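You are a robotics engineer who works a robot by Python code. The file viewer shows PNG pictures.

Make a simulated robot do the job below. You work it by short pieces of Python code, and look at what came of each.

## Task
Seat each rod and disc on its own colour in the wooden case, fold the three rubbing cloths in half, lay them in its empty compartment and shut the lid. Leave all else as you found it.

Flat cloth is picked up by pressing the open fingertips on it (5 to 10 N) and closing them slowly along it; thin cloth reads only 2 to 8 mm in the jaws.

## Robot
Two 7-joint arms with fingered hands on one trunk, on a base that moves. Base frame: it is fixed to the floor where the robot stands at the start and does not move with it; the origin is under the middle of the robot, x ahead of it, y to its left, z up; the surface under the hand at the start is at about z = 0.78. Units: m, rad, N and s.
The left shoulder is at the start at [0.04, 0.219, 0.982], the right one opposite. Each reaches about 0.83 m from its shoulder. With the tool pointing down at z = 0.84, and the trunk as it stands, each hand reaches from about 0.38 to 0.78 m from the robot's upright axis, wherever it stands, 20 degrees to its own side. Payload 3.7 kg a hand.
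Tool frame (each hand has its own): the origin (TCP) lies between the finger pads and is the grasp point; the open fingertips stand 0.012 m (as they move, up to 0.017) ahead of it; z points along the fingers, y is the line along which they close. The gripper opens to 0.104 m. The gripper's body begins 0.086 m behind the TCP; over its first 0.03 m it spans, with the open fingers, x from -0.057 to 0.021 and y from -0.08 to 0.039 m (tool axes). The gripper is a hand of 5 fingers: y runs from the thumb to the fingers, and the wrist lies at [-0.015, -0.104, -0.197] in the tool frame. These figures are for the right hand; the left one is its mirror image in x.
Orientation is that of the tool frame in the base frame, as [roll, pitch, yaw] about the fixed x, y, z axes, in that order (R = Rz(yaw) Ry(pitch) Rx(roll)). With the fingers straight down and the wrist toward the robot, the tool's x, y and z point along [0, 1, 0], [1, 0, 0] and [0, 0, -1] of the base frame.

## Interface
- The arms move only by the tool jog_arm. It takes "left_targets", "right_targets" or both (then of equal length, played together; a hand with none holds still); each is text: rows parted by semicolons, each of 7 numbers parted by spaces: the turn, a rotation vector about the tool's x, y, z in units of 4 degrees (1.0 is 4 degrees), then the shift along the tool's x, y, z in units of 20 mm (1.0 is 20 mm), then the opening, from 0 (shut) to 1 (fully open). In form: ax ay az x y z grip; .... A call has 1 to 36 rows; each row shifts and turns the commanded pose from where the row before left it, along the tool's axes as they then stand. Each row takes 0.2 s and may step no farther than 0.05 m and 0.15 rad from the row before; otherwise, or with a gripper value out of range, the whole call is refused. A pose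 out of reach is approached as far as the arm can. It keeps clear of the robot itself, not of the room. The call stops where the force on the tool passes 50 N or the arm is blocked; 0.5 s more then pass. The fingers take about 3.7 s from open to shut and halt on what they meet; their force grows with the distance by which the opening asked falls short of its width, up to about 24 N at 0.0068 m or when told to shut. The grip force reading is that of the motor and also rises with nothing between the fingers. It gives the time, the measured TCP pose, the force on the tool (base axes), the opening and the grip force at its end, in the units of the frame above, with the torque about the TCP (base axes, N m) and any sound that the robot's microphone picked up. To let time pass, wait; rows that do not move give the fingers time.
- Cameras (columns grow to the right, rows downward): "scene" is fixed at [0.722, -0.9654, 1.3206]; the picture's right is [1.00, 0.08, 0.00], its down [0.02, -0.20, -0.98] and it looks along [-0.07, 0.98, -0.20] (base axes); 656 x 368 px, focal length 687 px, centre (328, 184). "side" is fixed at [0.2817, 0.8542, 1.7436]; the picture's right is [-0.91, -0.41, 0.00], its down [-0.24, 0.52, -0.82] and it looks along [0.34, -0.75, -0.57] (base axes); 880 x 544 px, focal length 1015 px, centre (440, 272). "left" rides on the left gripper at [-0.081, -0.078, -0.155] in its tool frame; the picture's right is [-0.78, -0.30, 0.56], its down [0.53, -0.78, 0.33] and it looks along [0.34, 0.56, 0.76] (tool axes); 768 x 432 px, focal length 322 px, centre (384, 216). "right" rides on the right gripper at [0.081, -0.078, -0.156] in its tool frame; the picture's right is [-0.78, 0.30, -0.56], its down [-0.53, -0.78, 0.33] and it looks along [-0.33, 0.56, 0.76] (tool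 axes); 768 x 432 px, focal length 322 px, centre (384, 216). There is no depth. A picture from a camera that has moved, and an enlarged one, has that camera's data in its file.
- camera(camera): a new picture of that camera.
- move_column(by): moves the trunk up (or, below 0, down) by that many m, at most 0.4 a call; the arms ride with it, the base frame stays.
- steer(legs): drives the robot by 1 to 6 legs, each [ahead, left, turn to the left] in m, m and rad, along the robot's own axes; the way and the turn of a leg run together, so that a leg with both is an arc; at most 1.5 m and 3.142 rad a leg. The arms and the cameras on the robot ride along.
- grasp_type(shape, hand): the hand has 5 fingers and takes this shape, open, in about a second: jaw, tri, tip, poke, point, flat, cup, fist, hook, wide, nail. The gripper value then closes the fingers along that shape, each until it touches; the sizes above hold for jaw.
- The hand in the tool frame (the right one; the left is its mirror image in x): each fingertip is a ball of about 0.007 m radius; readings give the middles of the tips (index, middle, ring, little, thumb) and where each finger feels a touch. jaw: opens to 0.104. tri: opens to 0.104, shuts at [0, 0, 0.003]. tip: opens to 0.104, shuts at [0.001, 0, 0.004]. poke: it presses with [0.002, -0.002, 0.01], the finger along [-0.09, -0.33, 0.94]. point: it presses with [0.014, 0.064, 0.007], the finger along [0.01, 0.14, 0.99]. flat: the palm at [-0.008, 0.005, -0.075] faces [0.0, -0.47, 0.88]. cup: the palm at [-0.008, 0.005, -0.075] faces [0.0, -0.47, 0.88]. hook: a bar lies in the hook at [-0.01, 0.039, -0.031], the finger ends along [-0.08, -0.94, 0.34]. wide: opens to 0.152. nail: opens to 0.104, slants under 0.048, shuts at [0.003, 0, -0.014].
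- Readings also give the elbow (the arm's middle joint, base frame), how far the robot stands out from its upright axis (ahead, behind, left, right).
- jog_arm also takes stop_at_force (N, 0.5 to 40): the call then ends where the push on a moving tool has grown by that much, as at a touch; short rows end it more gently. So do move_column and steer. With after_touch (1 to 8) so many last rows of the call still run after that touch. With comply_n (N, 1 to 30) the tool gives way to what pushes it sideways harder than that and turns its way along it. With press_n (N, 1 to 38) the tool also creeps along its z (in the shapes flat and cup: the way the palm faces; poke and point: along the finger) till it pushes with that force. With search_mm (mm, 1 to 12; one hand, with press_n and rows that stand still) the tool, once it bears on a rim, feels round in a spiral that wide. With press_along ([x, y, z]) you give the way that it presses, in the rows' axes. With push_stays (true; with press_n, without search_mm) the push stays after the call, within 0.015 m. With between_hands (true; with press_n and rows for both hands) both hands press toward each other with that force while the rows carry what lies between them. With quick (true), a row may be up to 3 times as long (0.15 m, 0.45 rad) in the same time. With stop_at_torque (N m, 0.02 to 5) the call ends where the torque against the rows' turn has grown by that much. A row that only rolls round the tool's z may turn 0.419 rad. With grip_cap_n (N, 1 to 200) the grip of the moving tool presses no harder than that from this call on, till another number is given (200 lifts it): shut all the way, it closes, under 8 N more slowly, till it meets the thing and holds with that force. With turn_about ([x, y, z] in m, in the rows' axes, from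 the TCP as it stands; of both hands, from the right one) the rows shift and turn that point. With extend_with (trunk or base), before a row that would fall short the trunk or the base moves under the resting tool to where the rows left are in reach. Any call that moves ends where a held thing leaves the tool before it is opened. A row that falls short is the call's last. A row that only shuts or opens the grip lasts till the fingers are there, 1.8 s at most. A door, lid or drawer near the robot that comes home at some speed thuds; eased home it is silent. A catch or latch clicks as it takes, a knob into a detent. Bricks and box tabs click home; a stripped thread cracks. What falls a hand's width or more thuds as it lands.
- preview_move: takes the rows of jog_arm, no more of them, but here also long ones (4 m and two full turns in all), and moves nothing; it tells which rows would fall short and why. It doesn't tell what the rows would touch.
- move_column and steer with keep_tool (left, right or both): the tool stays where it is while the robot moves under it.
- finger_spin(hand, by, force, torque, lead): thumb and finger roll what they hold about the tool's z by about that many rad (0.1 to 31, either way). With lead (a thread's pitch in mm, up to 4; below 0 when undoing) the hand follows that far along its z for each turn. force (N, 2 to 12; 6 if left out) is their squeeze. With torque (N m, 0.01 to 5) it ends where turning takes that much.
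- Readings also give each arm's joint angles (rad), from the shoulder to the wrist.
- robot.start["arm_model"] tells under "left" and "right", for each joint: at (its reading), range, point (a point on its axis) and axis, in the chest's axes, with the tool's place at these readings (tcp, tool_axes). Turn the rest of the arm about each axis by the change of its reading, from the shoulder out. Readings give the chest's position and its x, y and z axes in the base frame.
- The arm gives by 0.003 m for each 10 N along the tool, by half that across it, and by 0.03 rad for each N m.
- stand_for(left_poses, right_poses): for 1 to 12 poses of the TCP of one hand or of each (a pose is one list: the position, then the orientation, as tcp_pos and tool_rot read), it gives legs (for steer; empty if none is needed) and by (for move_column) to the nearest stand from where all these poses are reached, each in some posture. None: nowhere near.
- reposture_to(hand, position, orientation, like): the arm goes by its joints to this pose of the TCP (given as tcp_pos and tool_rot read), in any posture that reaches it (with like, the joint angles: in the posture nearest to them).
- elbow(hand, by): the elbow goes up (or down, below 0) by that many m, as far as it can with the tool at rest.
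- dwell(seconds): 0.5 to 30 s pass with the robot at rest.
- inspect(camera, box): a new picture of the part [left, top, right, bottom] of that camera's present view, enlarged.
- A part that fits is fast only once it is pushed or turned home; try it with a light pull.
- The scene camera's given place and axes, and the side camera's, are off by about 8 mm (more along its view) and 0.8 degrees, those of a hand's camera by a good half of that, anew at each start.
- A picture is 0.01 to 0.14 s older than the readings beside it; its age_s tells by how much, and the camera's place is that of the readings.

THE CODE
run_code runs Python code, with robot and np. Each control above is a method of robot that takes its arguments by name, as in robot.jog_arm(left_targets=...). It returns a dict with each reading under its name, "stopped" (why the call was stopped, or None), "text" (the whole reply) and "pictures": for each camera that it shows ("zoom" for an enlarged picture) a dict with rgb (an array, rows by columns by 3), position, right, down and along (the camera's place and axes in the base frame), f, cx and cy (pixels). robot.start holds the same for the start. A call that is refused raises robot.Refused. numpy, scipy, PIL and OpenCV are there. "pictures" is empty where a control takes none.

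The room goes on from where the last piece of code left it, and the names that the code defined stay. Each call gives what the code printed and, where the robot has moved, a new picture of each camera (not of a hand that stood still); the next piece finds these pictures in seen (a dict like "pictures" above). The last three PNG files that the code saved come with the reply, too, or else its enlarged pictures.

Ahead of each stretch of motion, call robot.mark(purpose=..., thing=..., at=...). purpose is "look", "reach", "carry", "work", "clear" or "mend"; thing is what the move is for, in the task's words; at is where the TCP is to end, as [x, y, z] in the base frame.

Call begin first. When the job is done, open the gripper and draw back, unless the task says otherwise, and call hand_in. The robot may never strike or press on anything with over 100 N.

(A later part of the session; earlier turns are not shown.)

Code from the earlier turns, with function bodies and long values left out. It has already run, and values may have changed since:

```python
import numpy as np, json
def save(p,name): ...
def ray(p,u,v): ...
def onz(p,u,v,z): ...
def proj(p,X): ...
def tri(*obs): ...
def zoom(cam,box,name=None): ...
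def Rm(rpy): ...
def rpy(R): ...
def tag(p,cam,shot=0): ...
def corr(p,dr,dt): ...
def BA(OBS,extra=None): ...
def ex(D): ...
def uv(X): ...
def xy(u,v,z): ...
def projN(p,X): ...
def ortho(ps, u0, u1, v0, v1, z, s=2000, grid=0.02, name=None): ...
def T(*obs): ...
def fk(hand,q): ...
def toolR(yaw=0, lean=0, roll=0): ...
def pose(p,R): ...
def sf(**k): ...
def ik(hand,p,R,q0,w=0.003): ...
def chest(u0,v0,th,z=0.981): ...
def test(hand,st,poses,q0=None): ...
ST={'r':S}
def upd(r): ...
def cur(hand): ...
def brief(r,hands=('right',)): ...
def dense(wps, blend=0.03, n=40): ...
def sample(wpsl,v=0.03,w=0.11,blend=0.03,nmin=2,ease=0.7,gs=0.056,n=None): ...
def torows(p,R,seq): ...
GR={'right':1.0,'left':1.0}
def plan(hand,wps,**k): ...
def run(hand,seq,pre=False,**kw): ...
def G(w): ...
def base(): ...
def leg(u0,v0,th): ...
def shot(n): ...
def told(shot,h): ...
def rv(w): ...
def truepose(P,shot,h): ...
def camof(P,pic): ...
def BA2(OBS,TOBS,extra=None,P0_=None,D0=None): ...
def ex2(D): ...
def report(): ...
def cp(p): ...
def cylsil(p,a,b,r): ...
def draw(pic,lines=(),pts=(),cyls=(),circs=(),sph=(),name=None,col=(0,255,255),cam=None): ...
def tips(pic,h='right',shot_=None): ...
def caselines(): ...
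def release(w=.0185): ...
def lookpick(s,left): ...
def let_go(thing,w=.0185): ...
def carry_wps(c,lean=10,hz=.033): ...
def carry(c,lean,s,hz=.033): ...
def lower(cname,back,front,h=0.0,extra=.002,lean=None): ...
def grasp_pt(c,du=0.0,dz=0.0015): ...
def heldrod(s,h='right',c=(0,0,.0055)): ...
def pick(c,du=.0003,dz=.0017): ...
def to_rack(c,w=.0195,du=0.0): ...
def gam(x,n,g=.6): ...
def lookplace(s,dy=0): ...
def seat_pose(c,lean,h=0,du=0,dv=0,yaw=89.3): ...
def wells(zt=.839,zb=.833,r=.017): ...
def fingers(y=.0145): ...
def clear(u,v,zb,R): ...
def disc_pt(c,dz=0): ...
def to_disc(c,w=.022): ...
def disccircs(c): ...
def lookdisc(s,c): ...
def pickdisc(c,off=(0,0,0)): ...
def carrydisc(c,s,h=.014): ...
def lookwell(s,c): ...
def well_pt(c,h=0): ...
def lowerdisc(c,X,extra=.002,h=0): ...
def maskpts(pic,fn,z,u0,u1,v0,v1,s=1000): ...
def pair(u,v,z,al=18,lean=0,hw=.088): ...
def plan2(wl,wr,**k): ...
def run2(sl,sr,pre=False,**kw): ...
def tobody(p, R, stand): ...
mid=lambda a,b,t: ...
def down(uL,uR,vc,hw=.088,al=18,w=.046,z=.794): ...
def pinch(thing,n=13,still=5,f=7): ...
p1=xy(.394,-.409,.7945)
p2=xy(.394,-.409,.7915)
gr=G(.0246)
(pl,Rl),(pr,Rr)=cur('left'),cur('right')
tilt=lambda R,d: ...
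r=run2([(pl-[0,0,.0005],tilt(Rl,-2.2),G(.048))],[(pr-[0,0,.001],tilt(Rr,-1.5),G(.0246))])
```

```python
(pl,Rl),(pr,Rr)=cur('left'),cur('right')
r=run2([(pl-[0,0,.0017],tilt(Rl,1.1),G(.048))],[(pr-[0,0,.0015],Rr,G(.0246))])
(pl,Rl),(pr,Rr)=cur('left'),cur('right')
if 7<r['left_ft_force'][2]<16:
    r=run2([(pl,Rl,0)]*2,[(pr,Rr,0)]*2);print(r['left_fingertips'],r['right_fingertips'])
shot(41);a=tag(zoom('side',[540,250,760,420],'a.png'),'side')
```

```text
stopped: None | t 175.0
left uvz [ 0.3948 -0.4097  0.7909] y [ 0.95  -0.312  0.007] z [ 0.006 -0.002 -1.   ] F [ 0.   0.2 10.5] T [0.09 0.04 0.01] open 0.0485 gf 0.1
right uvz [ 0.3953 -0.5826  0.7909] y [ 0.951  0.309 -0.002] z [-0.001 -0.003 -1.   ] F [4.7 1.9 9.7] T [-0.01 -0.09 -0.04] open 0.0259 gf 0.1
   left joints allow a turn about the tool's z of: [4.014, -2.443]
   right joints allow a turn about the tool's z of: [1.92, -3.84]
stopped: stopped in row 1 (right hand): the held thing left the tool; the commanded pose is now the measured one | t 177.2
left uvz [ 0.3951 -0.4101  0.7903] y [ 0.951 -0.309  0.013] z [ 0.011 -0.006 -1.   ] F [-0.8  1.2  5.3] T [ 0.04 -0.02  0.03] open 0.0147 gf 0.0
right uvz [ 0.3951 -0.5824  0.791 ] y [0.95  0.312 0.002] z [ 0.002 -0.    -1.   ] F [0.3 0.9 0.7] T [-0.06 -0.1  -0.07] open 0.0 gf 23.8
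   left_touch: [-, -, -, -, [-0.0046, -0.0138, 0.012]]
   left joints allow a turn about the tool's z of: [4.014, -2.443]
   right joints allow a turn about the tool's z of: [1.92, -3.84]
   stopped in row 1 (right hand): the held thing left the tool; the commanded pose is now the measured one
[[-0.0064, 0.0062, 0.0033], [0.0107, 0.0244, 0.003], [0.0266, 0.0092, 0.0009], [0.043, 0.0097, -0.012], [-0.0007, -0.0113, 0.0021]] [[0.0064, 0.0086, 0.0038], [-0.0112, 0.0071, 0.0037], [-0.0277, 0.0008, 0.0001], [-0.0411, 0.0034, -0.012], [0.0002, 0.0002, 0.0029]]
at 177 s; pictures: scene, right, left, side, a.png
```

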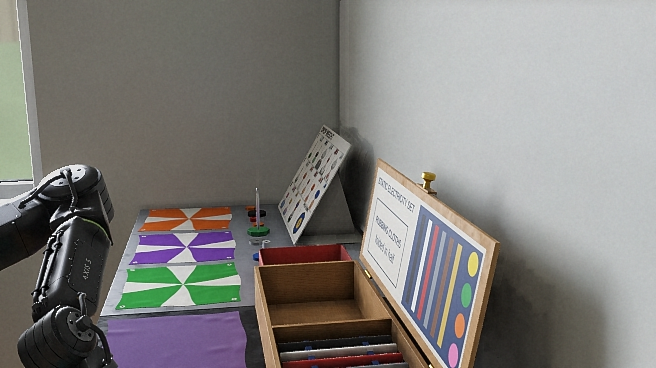

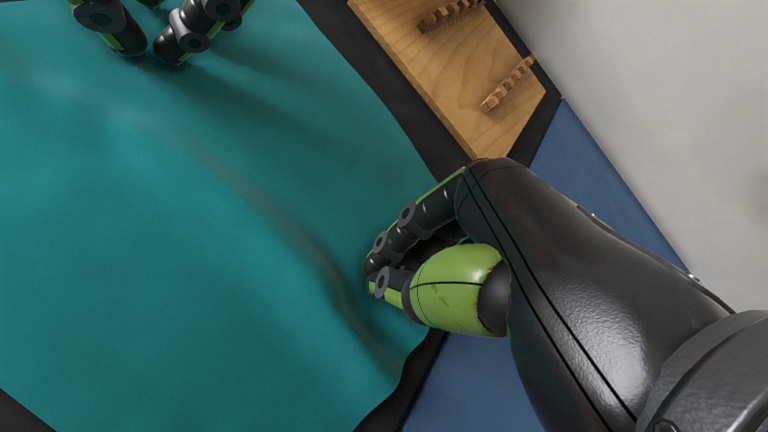

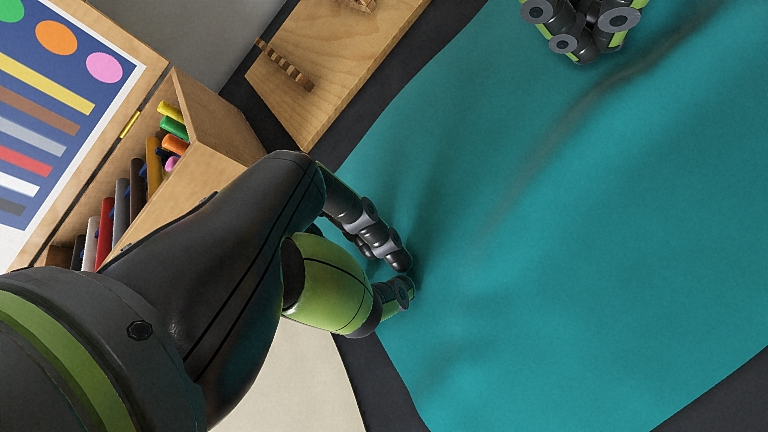

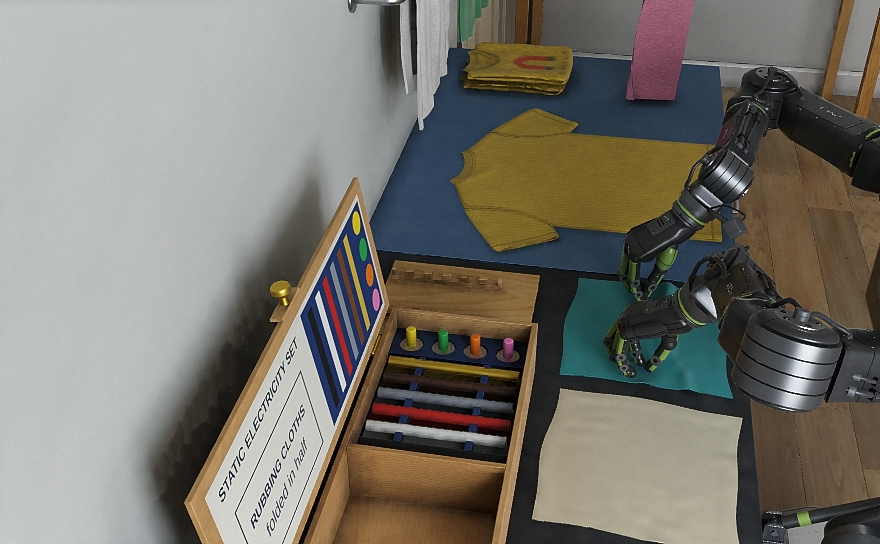

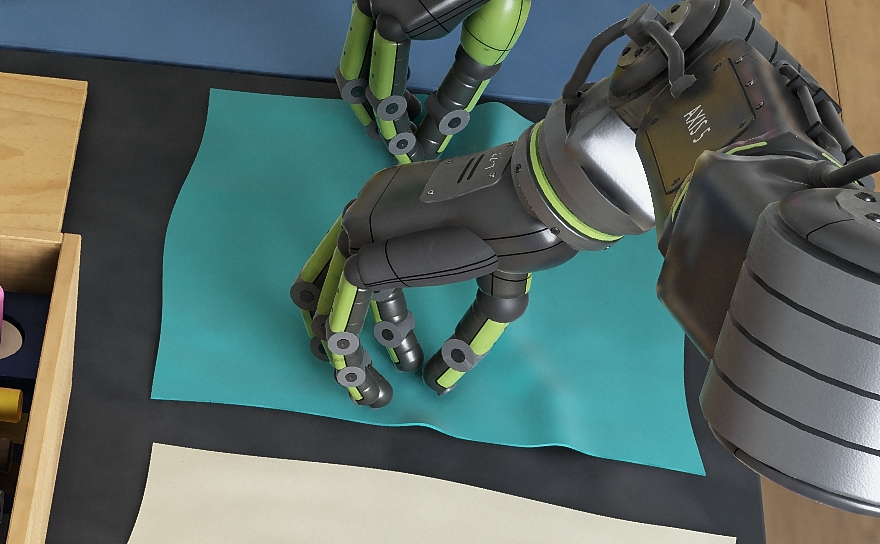

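```python
a=tag(zoom('left',[500,0,720,124]),'left',41);gam(a,'a.png',.7)
b=tag(zoom('right',[40,0,260,124]),'right',41);gam(b,'b.png',.7)
c=tag(zoom('right',[290,210,500,400]),'right',41);gam(c,'c.png',.7)
print(ST['r']['text'])
```

```text
clock: 177.2
left_tcp_pos: [0.4821, -0.3032, 0.7903]
left_tool_rot: [3.129, 0.002, 1.499]
left_ft_force: [-1.1, 1.0, 5.3]
left_mean force: [1.16, -0.2, 9.36]
left_torque: [0.04, -0.01, 0.03]
left_opening: 0.0147
left_grasp_force: 0.0
left_shape: jaw
left_fingertips: [[-0.0064, 0.0062, 0.0033], [0.0107, 0.0244, 0.003], [0.0266, 0.0092, 0.0009], [0.043, 0.0097, -0.012], [-0.0007, -0.0113, 0.0021]]
left_touch: [-, -, -, -, [-0.0046, -0.0138, 0.012]]
left_joint angles: [1.955, 0.548, -1.972, 2.21, 1.021, -1.107, 1.545]
left_elbow: [0.2899, -0.0159, 1.0829]
right_tcp_pos: [0.5234, -0.4704, 0.791]
right_tool_rot: [3.14, 0.001, 2.131]
right_ft_force: [0.1, 1.0, 0.7]
right_mean force: [1.46, 2.99, 9.96]
right_torque: [-0.03, -0.11, -0.07]
right_opening: 0.0
right_grasp_force: 23.8
right_shape: jaw
right_fingertips: [[0.0064, 0.0086, 0.0038], [-0.0112, 0.0071, 0.0037], [-0.0277, 0.0008, 0.0001], [-0.0411, 0.0034, -0.012], [0.0002, 0.0002, 0.0029]]
right_joint angles: [1.62, 0.913, -1.611, 2.29, 1.005, -1.253, 1.159]
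right_elbow: [0.4361, -0.832, 0.9942]
left joints allow a turn about the tool's z of: [4.014, -2.443]
right joints allow a turn about the tool's z of: [1.92, -3.84]
trunk travel left (down, up): [-0.222, 0.25]
robot x, y, heading: [0.0831, -0.4482, 0.238]
stands out: [0.49, 0.43, 0.44, 0.52]
chest position: [0.0846, -0.4468, 0.9843]
chest axes: [[0.9711, 0.2385, -0.0005], [-0.2385, 0.9711, 0.0004], [0.0005, -0.0002, 1.0]]
stopped in row 1 (right hand): the held thing left the tool; the commanded pose is now the measured one
at 180 s; pictures: a.png, b.png, c.png
```

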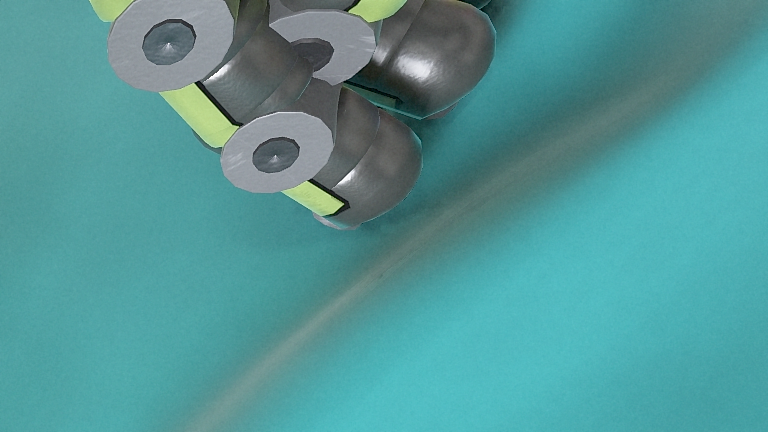

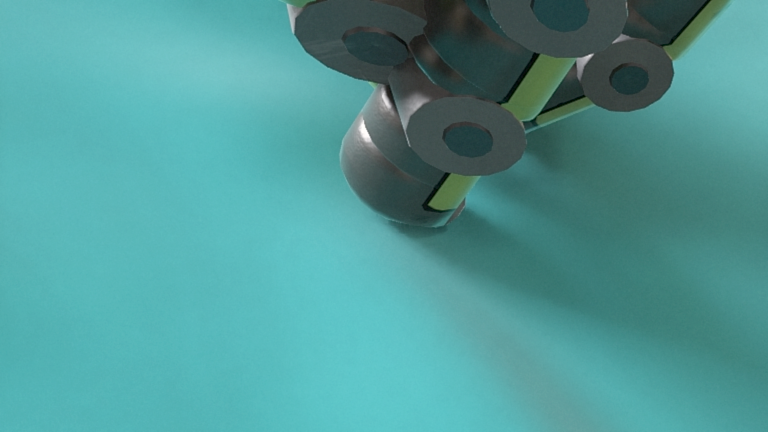

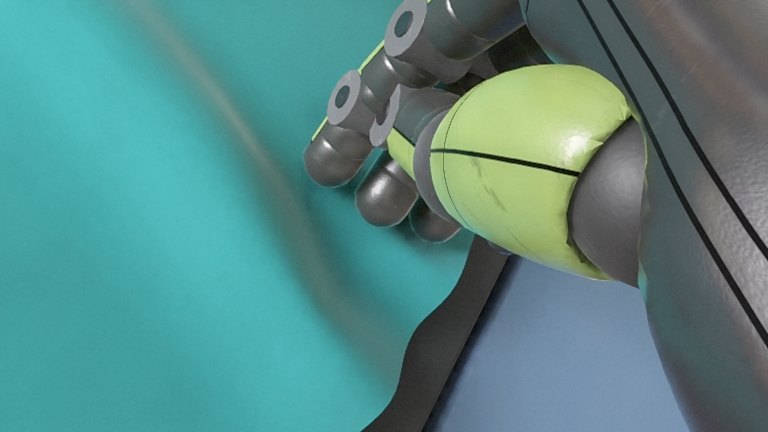

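```python
r=robot.camera(camera='side');print(r['text'][:600])
r=upd(robot.dwell(seconds=0.5));brief(r,('left','right'));print(r['left_fingertips'],r['right_fingertips']);shot(42)
a=tag(zoom('side',[540,250,760,420],'a.png'),'side')
b=tag(zoom('side',[590,320,700,400],'b.png'),'side')
```

```text
taken
stopped: None | t 182.9
left uvz [ 0.3958 -0.4109  0.7896] y [ 0.951 -0.309  0.011] z [ 0.009 -0.005 -1.   ] F [ 1.1 -1.2  2.6] T [-0.01 -0.05  0.04] open 0.0003 gf 23.9
right uvz [ 0.3953 -0.5825  0.7902] y [ 0.95   0.312 -0.001] z [-0.    -0.001 -1.   ] F [-0.3  0.2 -0.1] T [-0.02 -0.04 -0.02] open 0.0 gf 24.4
[[-0.0052, -0.0018, 0.0027], [0.0107, 0.0182, 0.0013], [0.0268, 0.0073, -0.0001], [0.0421, 0.009, -0.0123], [0.0046, 0.0088, -0.0027]] [[0.0037, 0.0002, 0.0013], [-0.0108, -0.0043, -0.0013], [-0.0282, 0.0, 0.0014], [-0.043, 0.0018, -0.012], [-0.0032, 0.0196, -0.0044]]
at 183 s; pictures: scene, left, side, a.png, b.png
```

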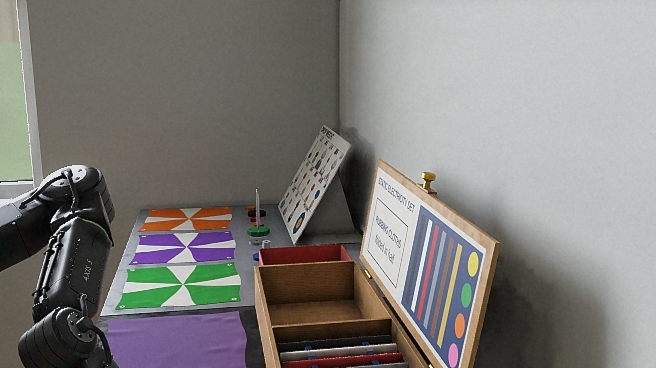

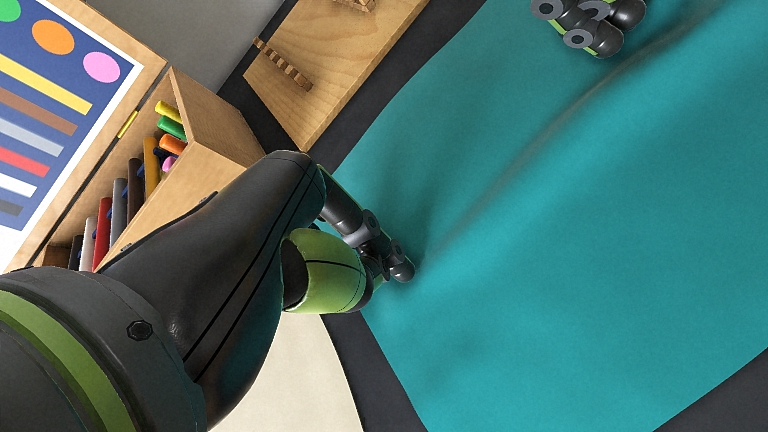

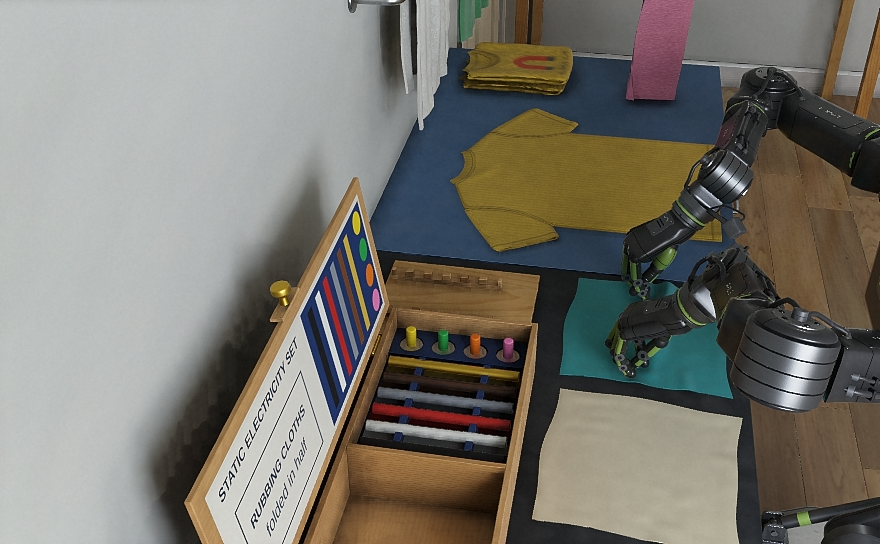

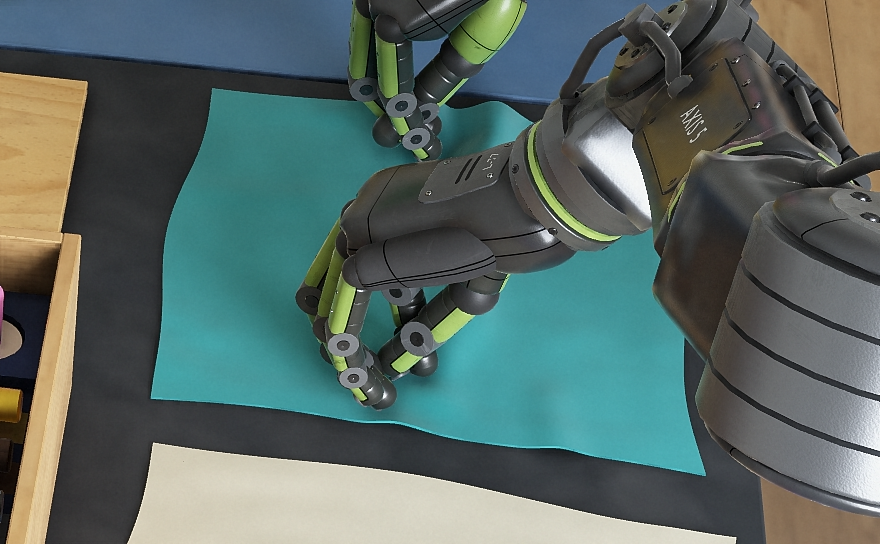

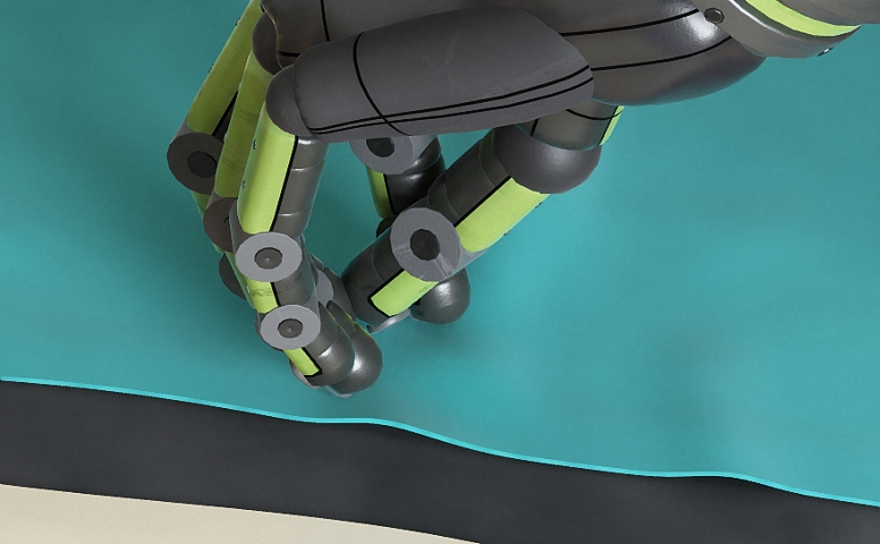

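```python
(pl,Rl),(pr,Rr)=cur('left'),cur('right')
robot.mark(purpose='mend',thing='teal rubbing cloth',at=(pr+[0,0,.022]).tolist())
r=run2([(pl+[0,0,.01],Rl,0),(pl+[0,0,.022],Rl,G(.02))],[(pr+[0,0,.01],Rr,0),(pr+[0,0,.022],Rr,G(.02))])
r=upd(robot.grasp_type(shape='tip',hand='left'));r=upd(robot.grasp_type(shape='tip',hand='right'));GR['left']=GR['right']=1.0
print(r['left_fingertips'],r['right_fingertips'],r['left_opening'],r['right_opening']);shot(43)
a=tag(zoom('side',[540,250,760,420],'a.png'),'side')
Pl=tag(robot.camera(camera='left')['pictures']['left'],'left',43);Pr=tag(robot.camera(camera='right')['pictures']['right'],'right',43)
ortho([cp(a)],0.22,0.56,-0.66,-0.32,0.778,s=1800,grid=.02,name='b.png')
x=np.hstack([ortho([cp(Pl)],0.22,0.56,-0.66,-0.32,0.778,s=1500,grid=.02),ortho([cp(Pr)],0.22,0.56,-0.66,-0.32,0.778,s=1500,grid=.02)]);save(x,'c.png')
```

```text
stopped: None | t 184.6
left uvz [ 0.395  -0.4105  0.8107] y [ 0.95  -0.311  0.009] z [ 0.008 -0.005 -1.   ] F [-0.1 -0.2  0. ] T [ 0.02 -0.   -0.01] open 0.0129 gf 0.1
right uvz [ 0.3951 -0.5822  0.8121] y [0.951 0.31  0.   ] z [ 0.  0. -1.] F [-0.2  0.4 -0.2] T [-0.05 -0.03 -0.04] open 0.0047 gf 0.0
   left joints allow a turn about the tool's z of: [4.014, -1.92]
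   right joints allow a turn about the tool's z of: [1.92, -3.84]
[[0.0001, 0.0579, 0.0017], [0.0094, -0.0034, -0.0468], [0.0253, -0.0073, -0.0545], [0.036, -0.009, -0.061], [0.0, -0.0599, 0.002]] [[0.0001, 0.0586, 0.003], [-0.0086, -0.0029, -0.045], [-0.0261, -0.007, -0.0538], [-0.0369, -0.0088, -0.0566], [-0.0004, -0.0583, 0.0019]] 0.0988 0.103
at 187 s; pictures: scene, right, left, side, a.png, b.png, c.png
```

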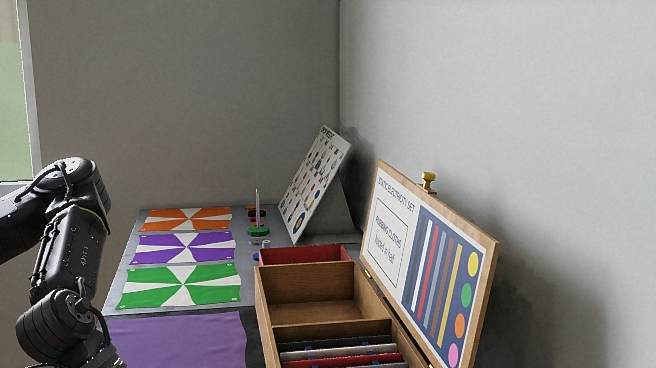

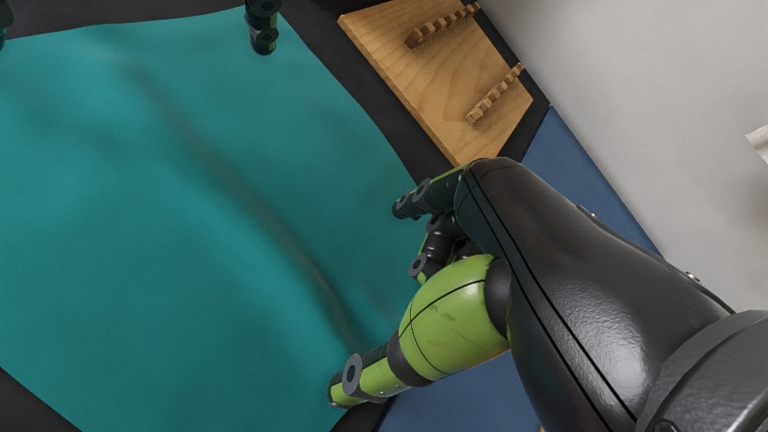

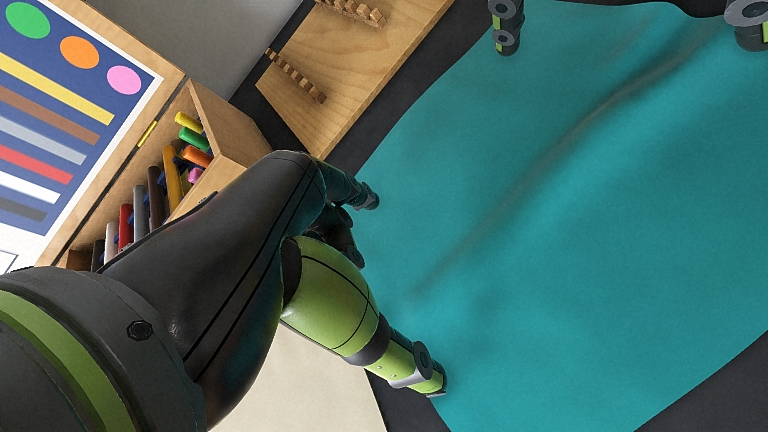

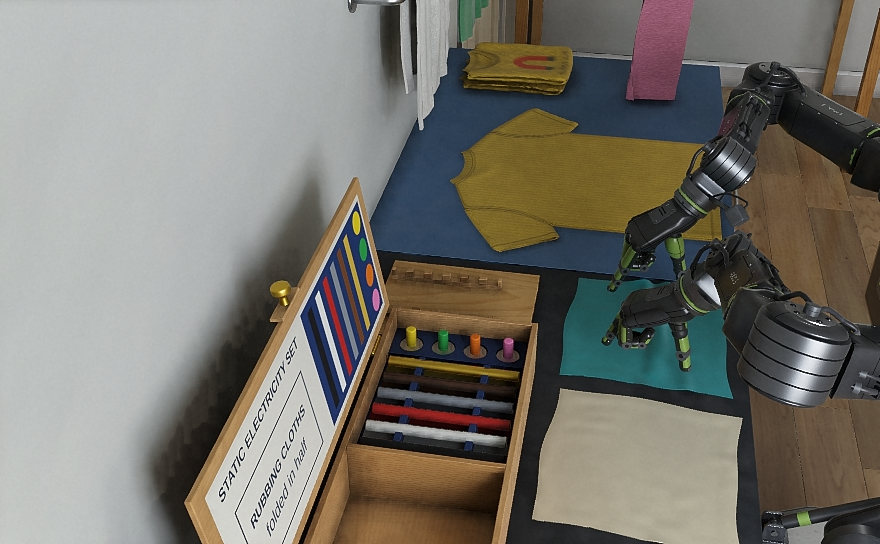

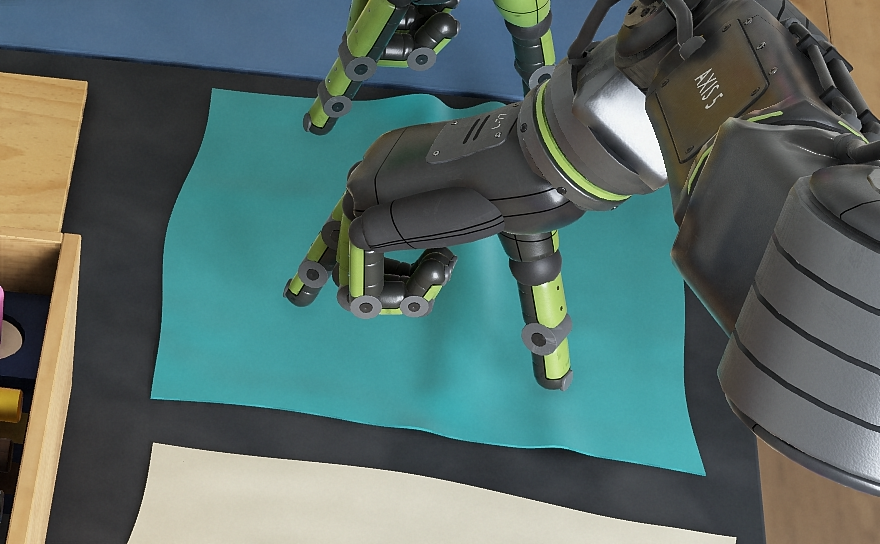

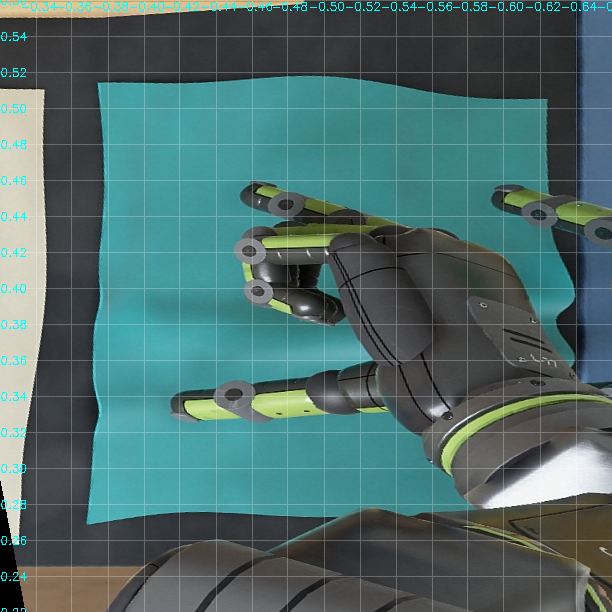

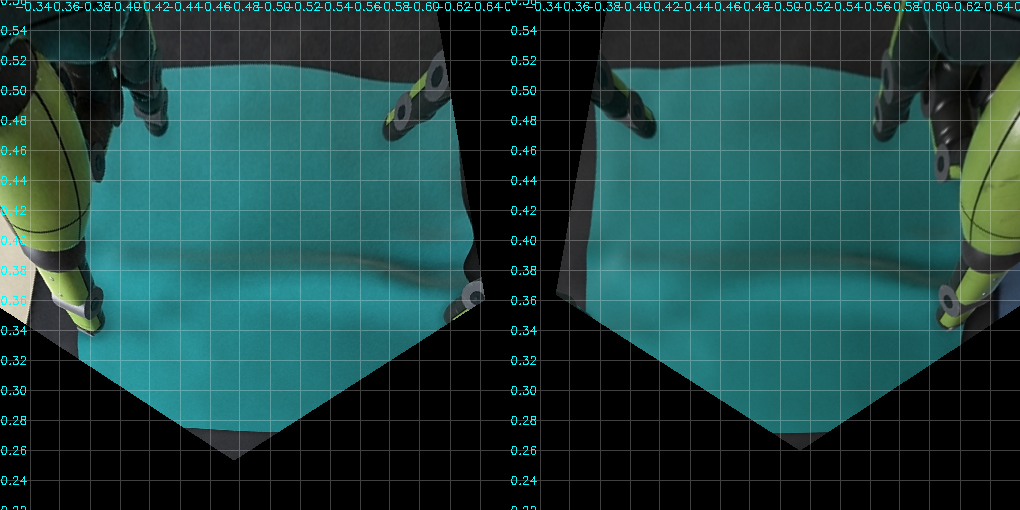

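```python
def setdown(uL,uR,vc,hw=.088,al=18,z=.792,lean=(0,0),g=1.0):
    pl,pr=xy(uL,vc+hw,z),xy(uR,vc-hw,z);Rl,Rr=toolR(-al,lean[0]),toolR(al,lean[1])
    return plan2([(pl+[0,0,.012],Rl,g),(pl,Rl,g)],[(pr+[0,0,.012],Rr,g),(pr,Rr,g)],v=.02)
def hold2(n,gl=None,gr=None,**kw):
    (pl,Rl),(pr,Rr)=cur('left'),cur('right')
    return run2([(pl,Rl,GR['left'] if gl is None else gl)]*n,[(pr,Rr,GR['right'] if gr is None else gr)]*n,**kw)
robot.mark(purpose='work',thing='teal rubbing cloth',at=xy(.3885,-.585,.79).tolist())
r=run2(*setdown(.394,.3885,-.497),grip_cap_n=7);r0=r
r=hold2(5,press_n=7)
def cop(r,r0):
    for h in('left','right'):
        R=Rm(r[h+'_tool_rot']);F=R.T@(np.array(r[h+'_ft_force'])-r0[h+'_ft_force']);Tq=R.T@(np.array(r[h+'_torque'])-r0[h+'_torque'])
        print(h,'F tool',F.round(1),'cop y %.3f'%((Tq[0]+.011*F[1])/F[2]),np.array(r[h+'_fingertips'])[[0,4]].tolist())
cop(r,r0)
```

```text
stopped: None | t 187.4
left uvz [ 0.3951 -0.4089  0.7923] y [ 0.95  -0.311 -0.002] z [-0.002 -0.002 -1.   ] F [-0.1 -0.2  0.2] T [ 0.02 -0.01  0.02] open 0.0988 gf 0.0
right uvz [ 0.389  -0.5853  0.7924] y [ 0.95   0.312 -0.001] z [-0.001 -0.    -1.   ] F [-0.3  0.2 -0.3] T [-0.   -0.05 -0.02] open 0.0986 gf 0.0
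   left joints allow a turn about the tool's z of: [4.014, -2.443]
   right joints allow a turn about the tool's z of: [1.92, -3.84]
stopped: None | t 188.9
left uvz [ 0.3946 -0.4092  0.7881] y [ 0.951 -0.31   0.002] z [ 0.    -0.004 -1.   ] F [ 0.2 -0.   6.4] T [0.02 0.06 0.  ] open 0.0987 gf 0.1
right uvz [ 0.3886 -0.5849  0.7878] y [0.951 0.31  0.   ] z [ 0.  0. -1.] F [-0.7  0.3  7. ] T [-0.07  0.02 -0.08] open 0.0967 gf 0.1
   left joints allow a turn about the tool's z of: [4.014, -2.443]
   right joints allow a turn about the tool's z of: [1.92, -4.014]
left F tool [ 0.2  0.3 -6.2] cop y -0.012 [[0.0001, 0.0579, 0.0017], [-0.0005, -0.0601, 0.0009]]
right F tool [ 0.2 -0.3 -7.3] cop y -0.011 [[0.0001, 0.0586, 0.003], [0.0001, -0.0598, 0.0007]]
at 189 s; pictures: scene, right, left, side
```

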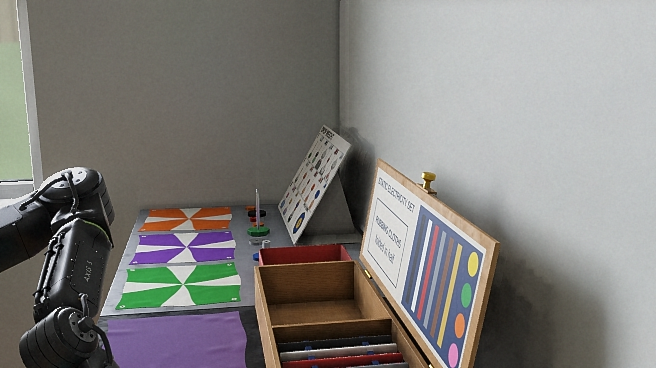

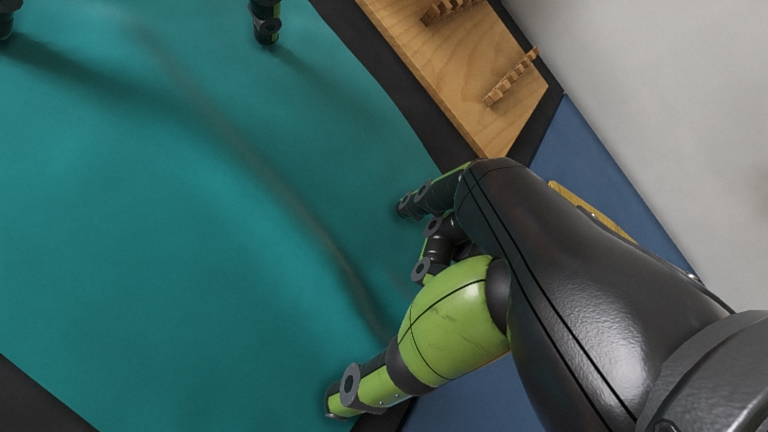

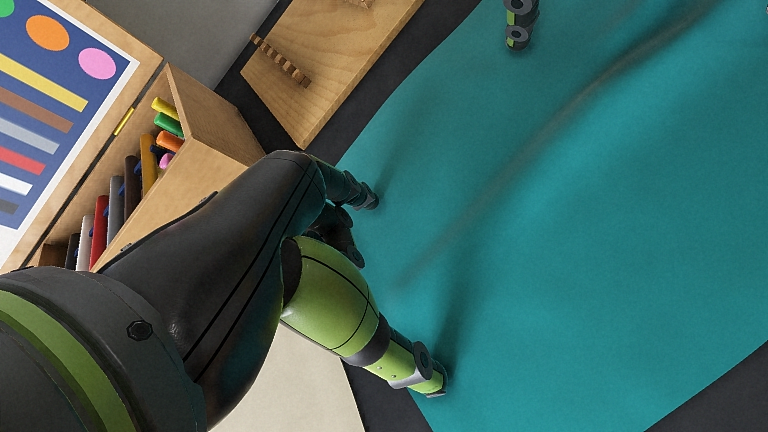

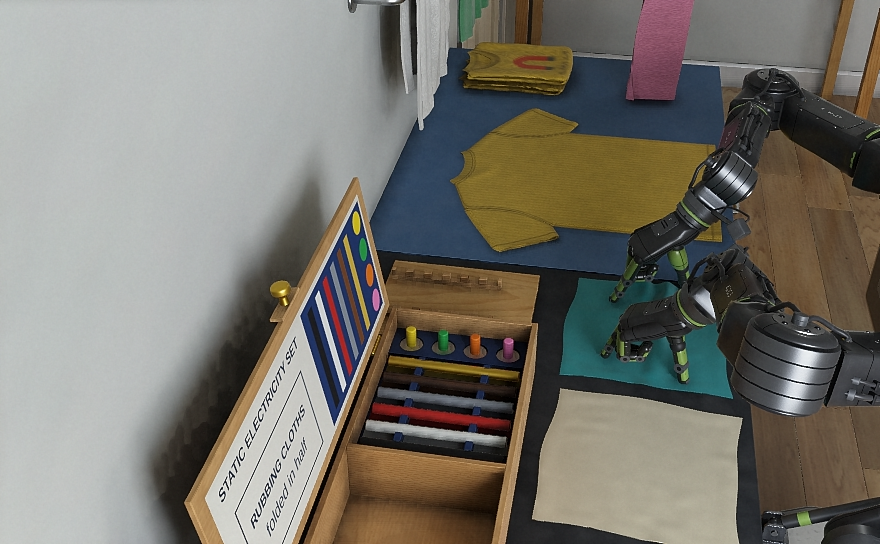

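```python
r=hold2(20,0,0,press_n=7,grip_cap_n=7);cop(r,r0);shot(44)
a=tag(zoom('side',[540,250,760,420],'a.png'),'side')
```

```text
stopped: stopped in row 12 (left hand): the held thing left the tool; the commanded pose is now the measured one | t 195.0
left uvz [ 0.3935 -0.4094  0.7913] y [ 0.951 -0.31  -0.008] z [-0.008 -0.    -1.   ] F [-0.3 -1.2  3.9] T [ 0.01  0.02 -0.01] open 0.0229 gf 0.1
right uvz [ 0.387  -0.5857  0.7902] y [ 0.949  0.314 -0.013] z [-0.013 -0.002 -1.   ] F [-1.1 -0.1  0.6] T [-0.01 -0.04 -0.02] open 0.0299 gf 6.7
   left joints allow a turn about the tool's z of: [4.014, -2.443]
   right joints allow a turn about the tool's z of: [1.92, -3.84]
   stopped in row 12 (left hand): the held thing left the tool; the commanded pose is now the measured one
left F tool [-1.   0.1 -3.7] cop y -0.008 [[-0.001, 0.0132, 0.0042], [0.0, -0.0248, 0.0024]]
right F tool [-0.  -0.9 -0.9] cop y -0.005 [[0.0004, 0.0143, 0.0017], [0.0009, -0.0195, 0.002]]
at 195 s; pictures: scene, right, left, side, a.png
```

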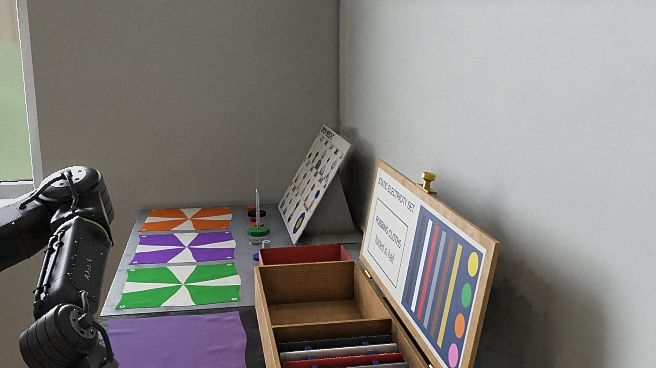

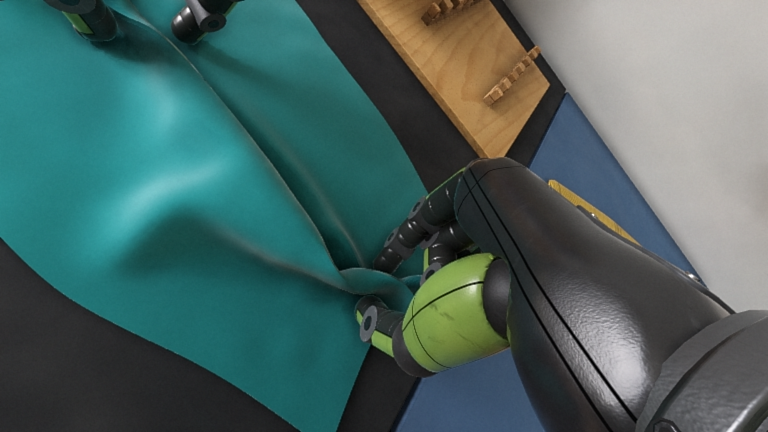

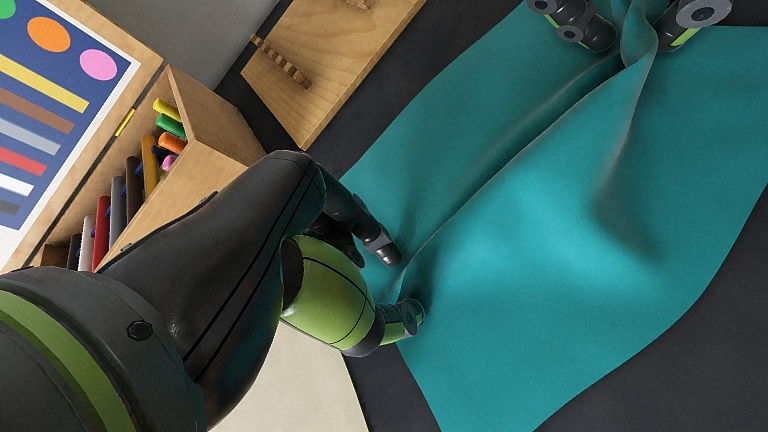

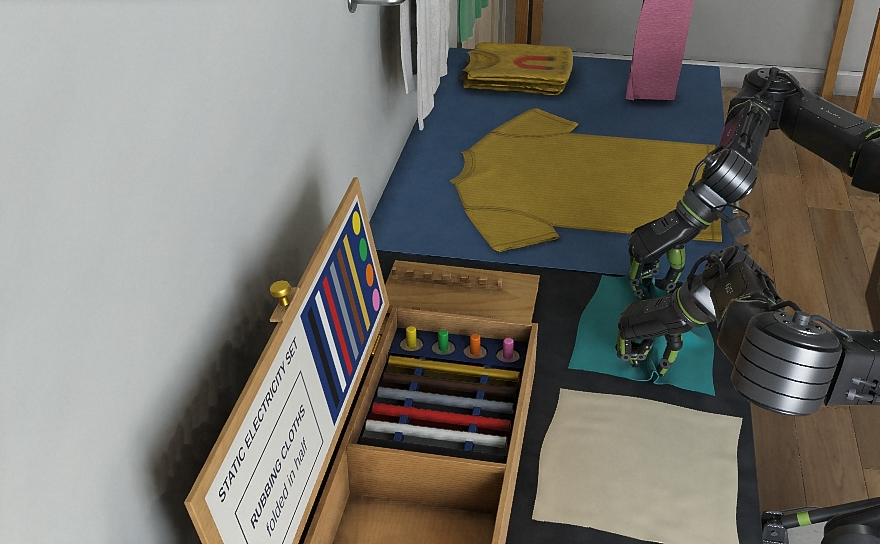

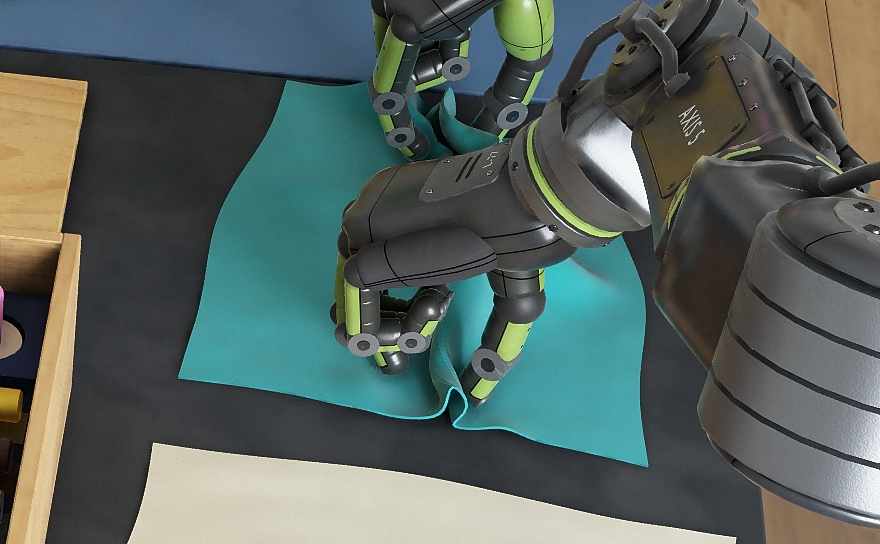

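```python
r=upd(robot.dwell(seconds=1.0));brief(r,('left','right'));cop(r,r0);shot(45)
a=tag(zoom('left',[520,0,760,135]),'left',45);gam(a,'a.png',.7)
b=tag(zoom('right',[20,0,260,135]),'right',45);gam(b,'b.png',.7)
c=tag(zoom('side',[580,265,700,400]),'side');gam(c,'c.png',.8)
```

```text
stopped: None | t 197.5
left uvz [ 0.3924 -0.4085  0.7904] y [ 0.951 -0.31  -0.009] z [-0.009 -0.    -1.   ] F [-2.8  0.7  4.3] T [0.06 0.1  0.01] open 0.0055 gf 6.8
right uvz [ 0.3871 -0.5848  0.7905] y [ 0.95   0.312 -0.007] z [-0.006 -0.002 -1.   ] F [-0.   0.4  1.3] T [-0.01 -0.09 -0.05] open 0.0091 gf 6.6
left F tool [-0.  -2.8 -4.1] cop y -0.022 [[-0.0027, -0.0028, 0.002], [-0.0004, -0.0178, 0.003]]
right F tool [ 0.1  0.3 -1.6] cop y 0.019 [[0.0021, 0.0061, 0.0028], [0.0014, -0.01, 0.0023]]
at 197 s; pictures: scene, right, left, side, a.png, b.png, c.png
```

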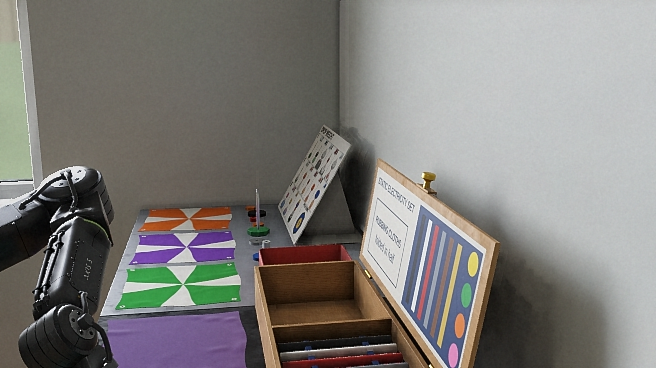

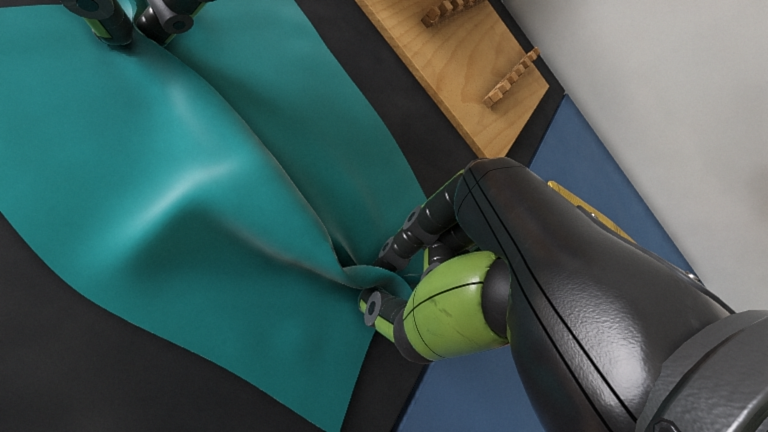

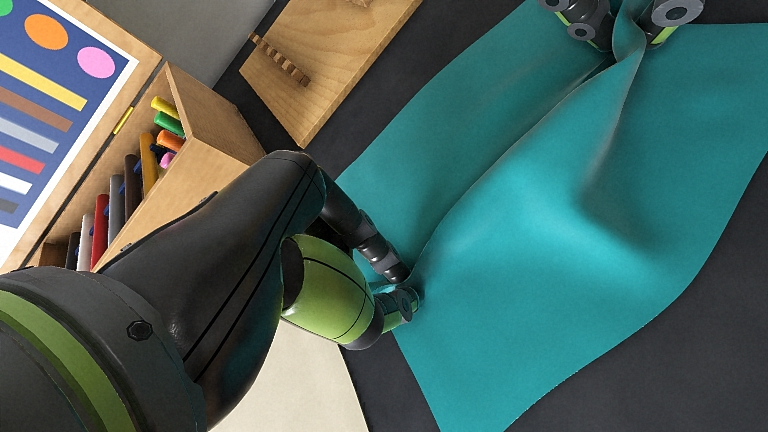

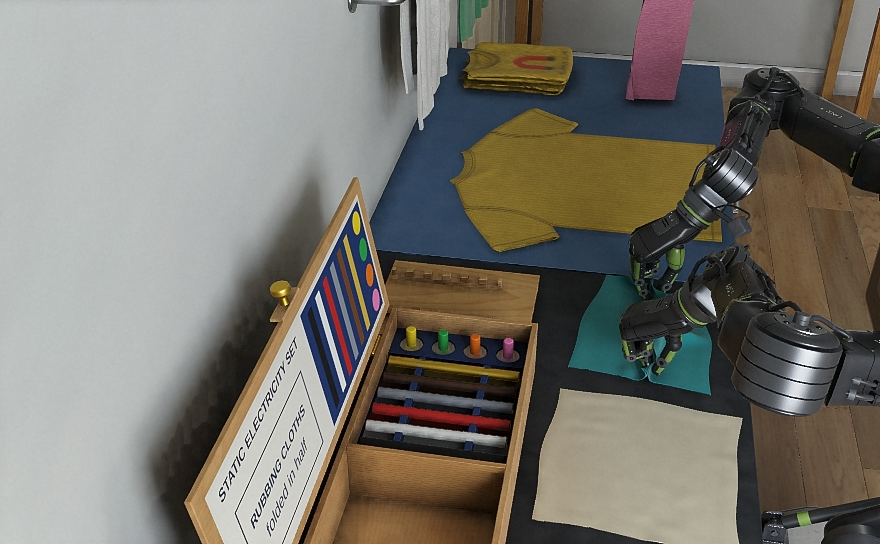

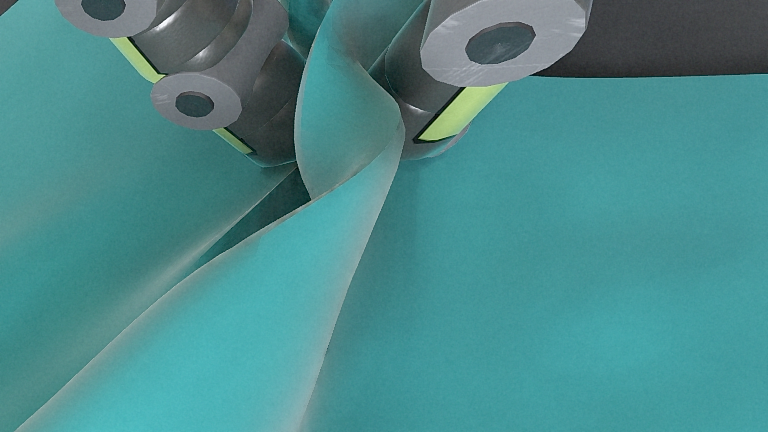

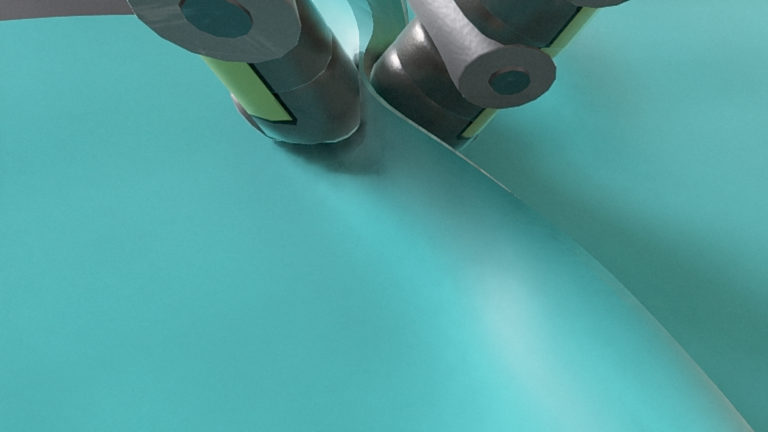

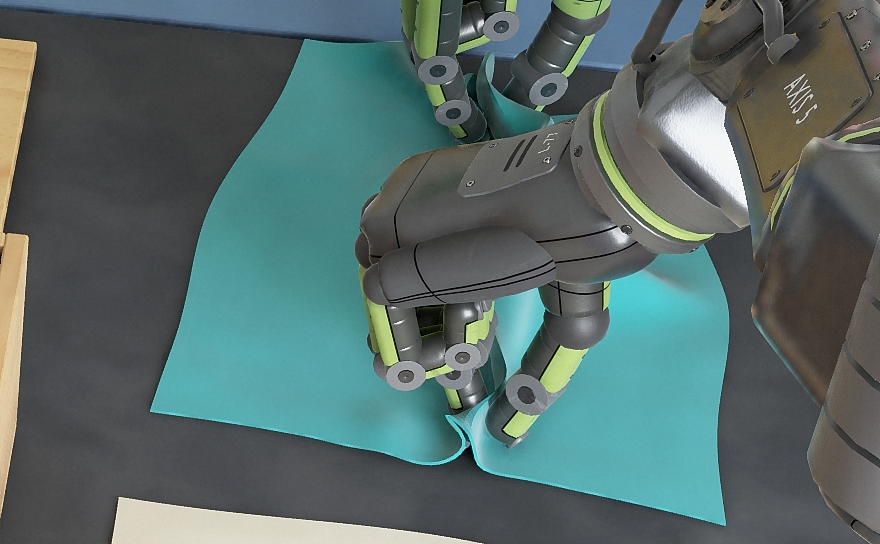

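```python
Pl=tag(robot.camera(camera='left')['pictures']['left'],'left',45);Pr=tag(robot.camera(camera='right')['pictures']['right'],'right',45)
ortho([cp(c)],0.26,0.54,-0.66,-0.34,0.778,s=2000,grid=.02,name='a.png')
x=np.hstack([ortho([cp(Pl)],0.26,0.54,-0.66,-0.34,0.778,s=1600,grid=.02),ortho([cp(Pr)],0.26,0.54,-0.66,-0.34,0.778,s=1600,grid=.02)]);save(x,'b.png')
def pinchpt(h):
    p,R=cur(h);t=np.array(ST['r'][h+'_fingertips']);return uv(p+R@((t[0]+t[4])/2)).round(4)
print(pinchpt('left'),pinchpt('right'))
```

```text
[ 0.3821 -0.4068  0.788 ] [ 0.3847 -0.5838  0.788 ]
at 197 s; pictures: a.png, b.png
```

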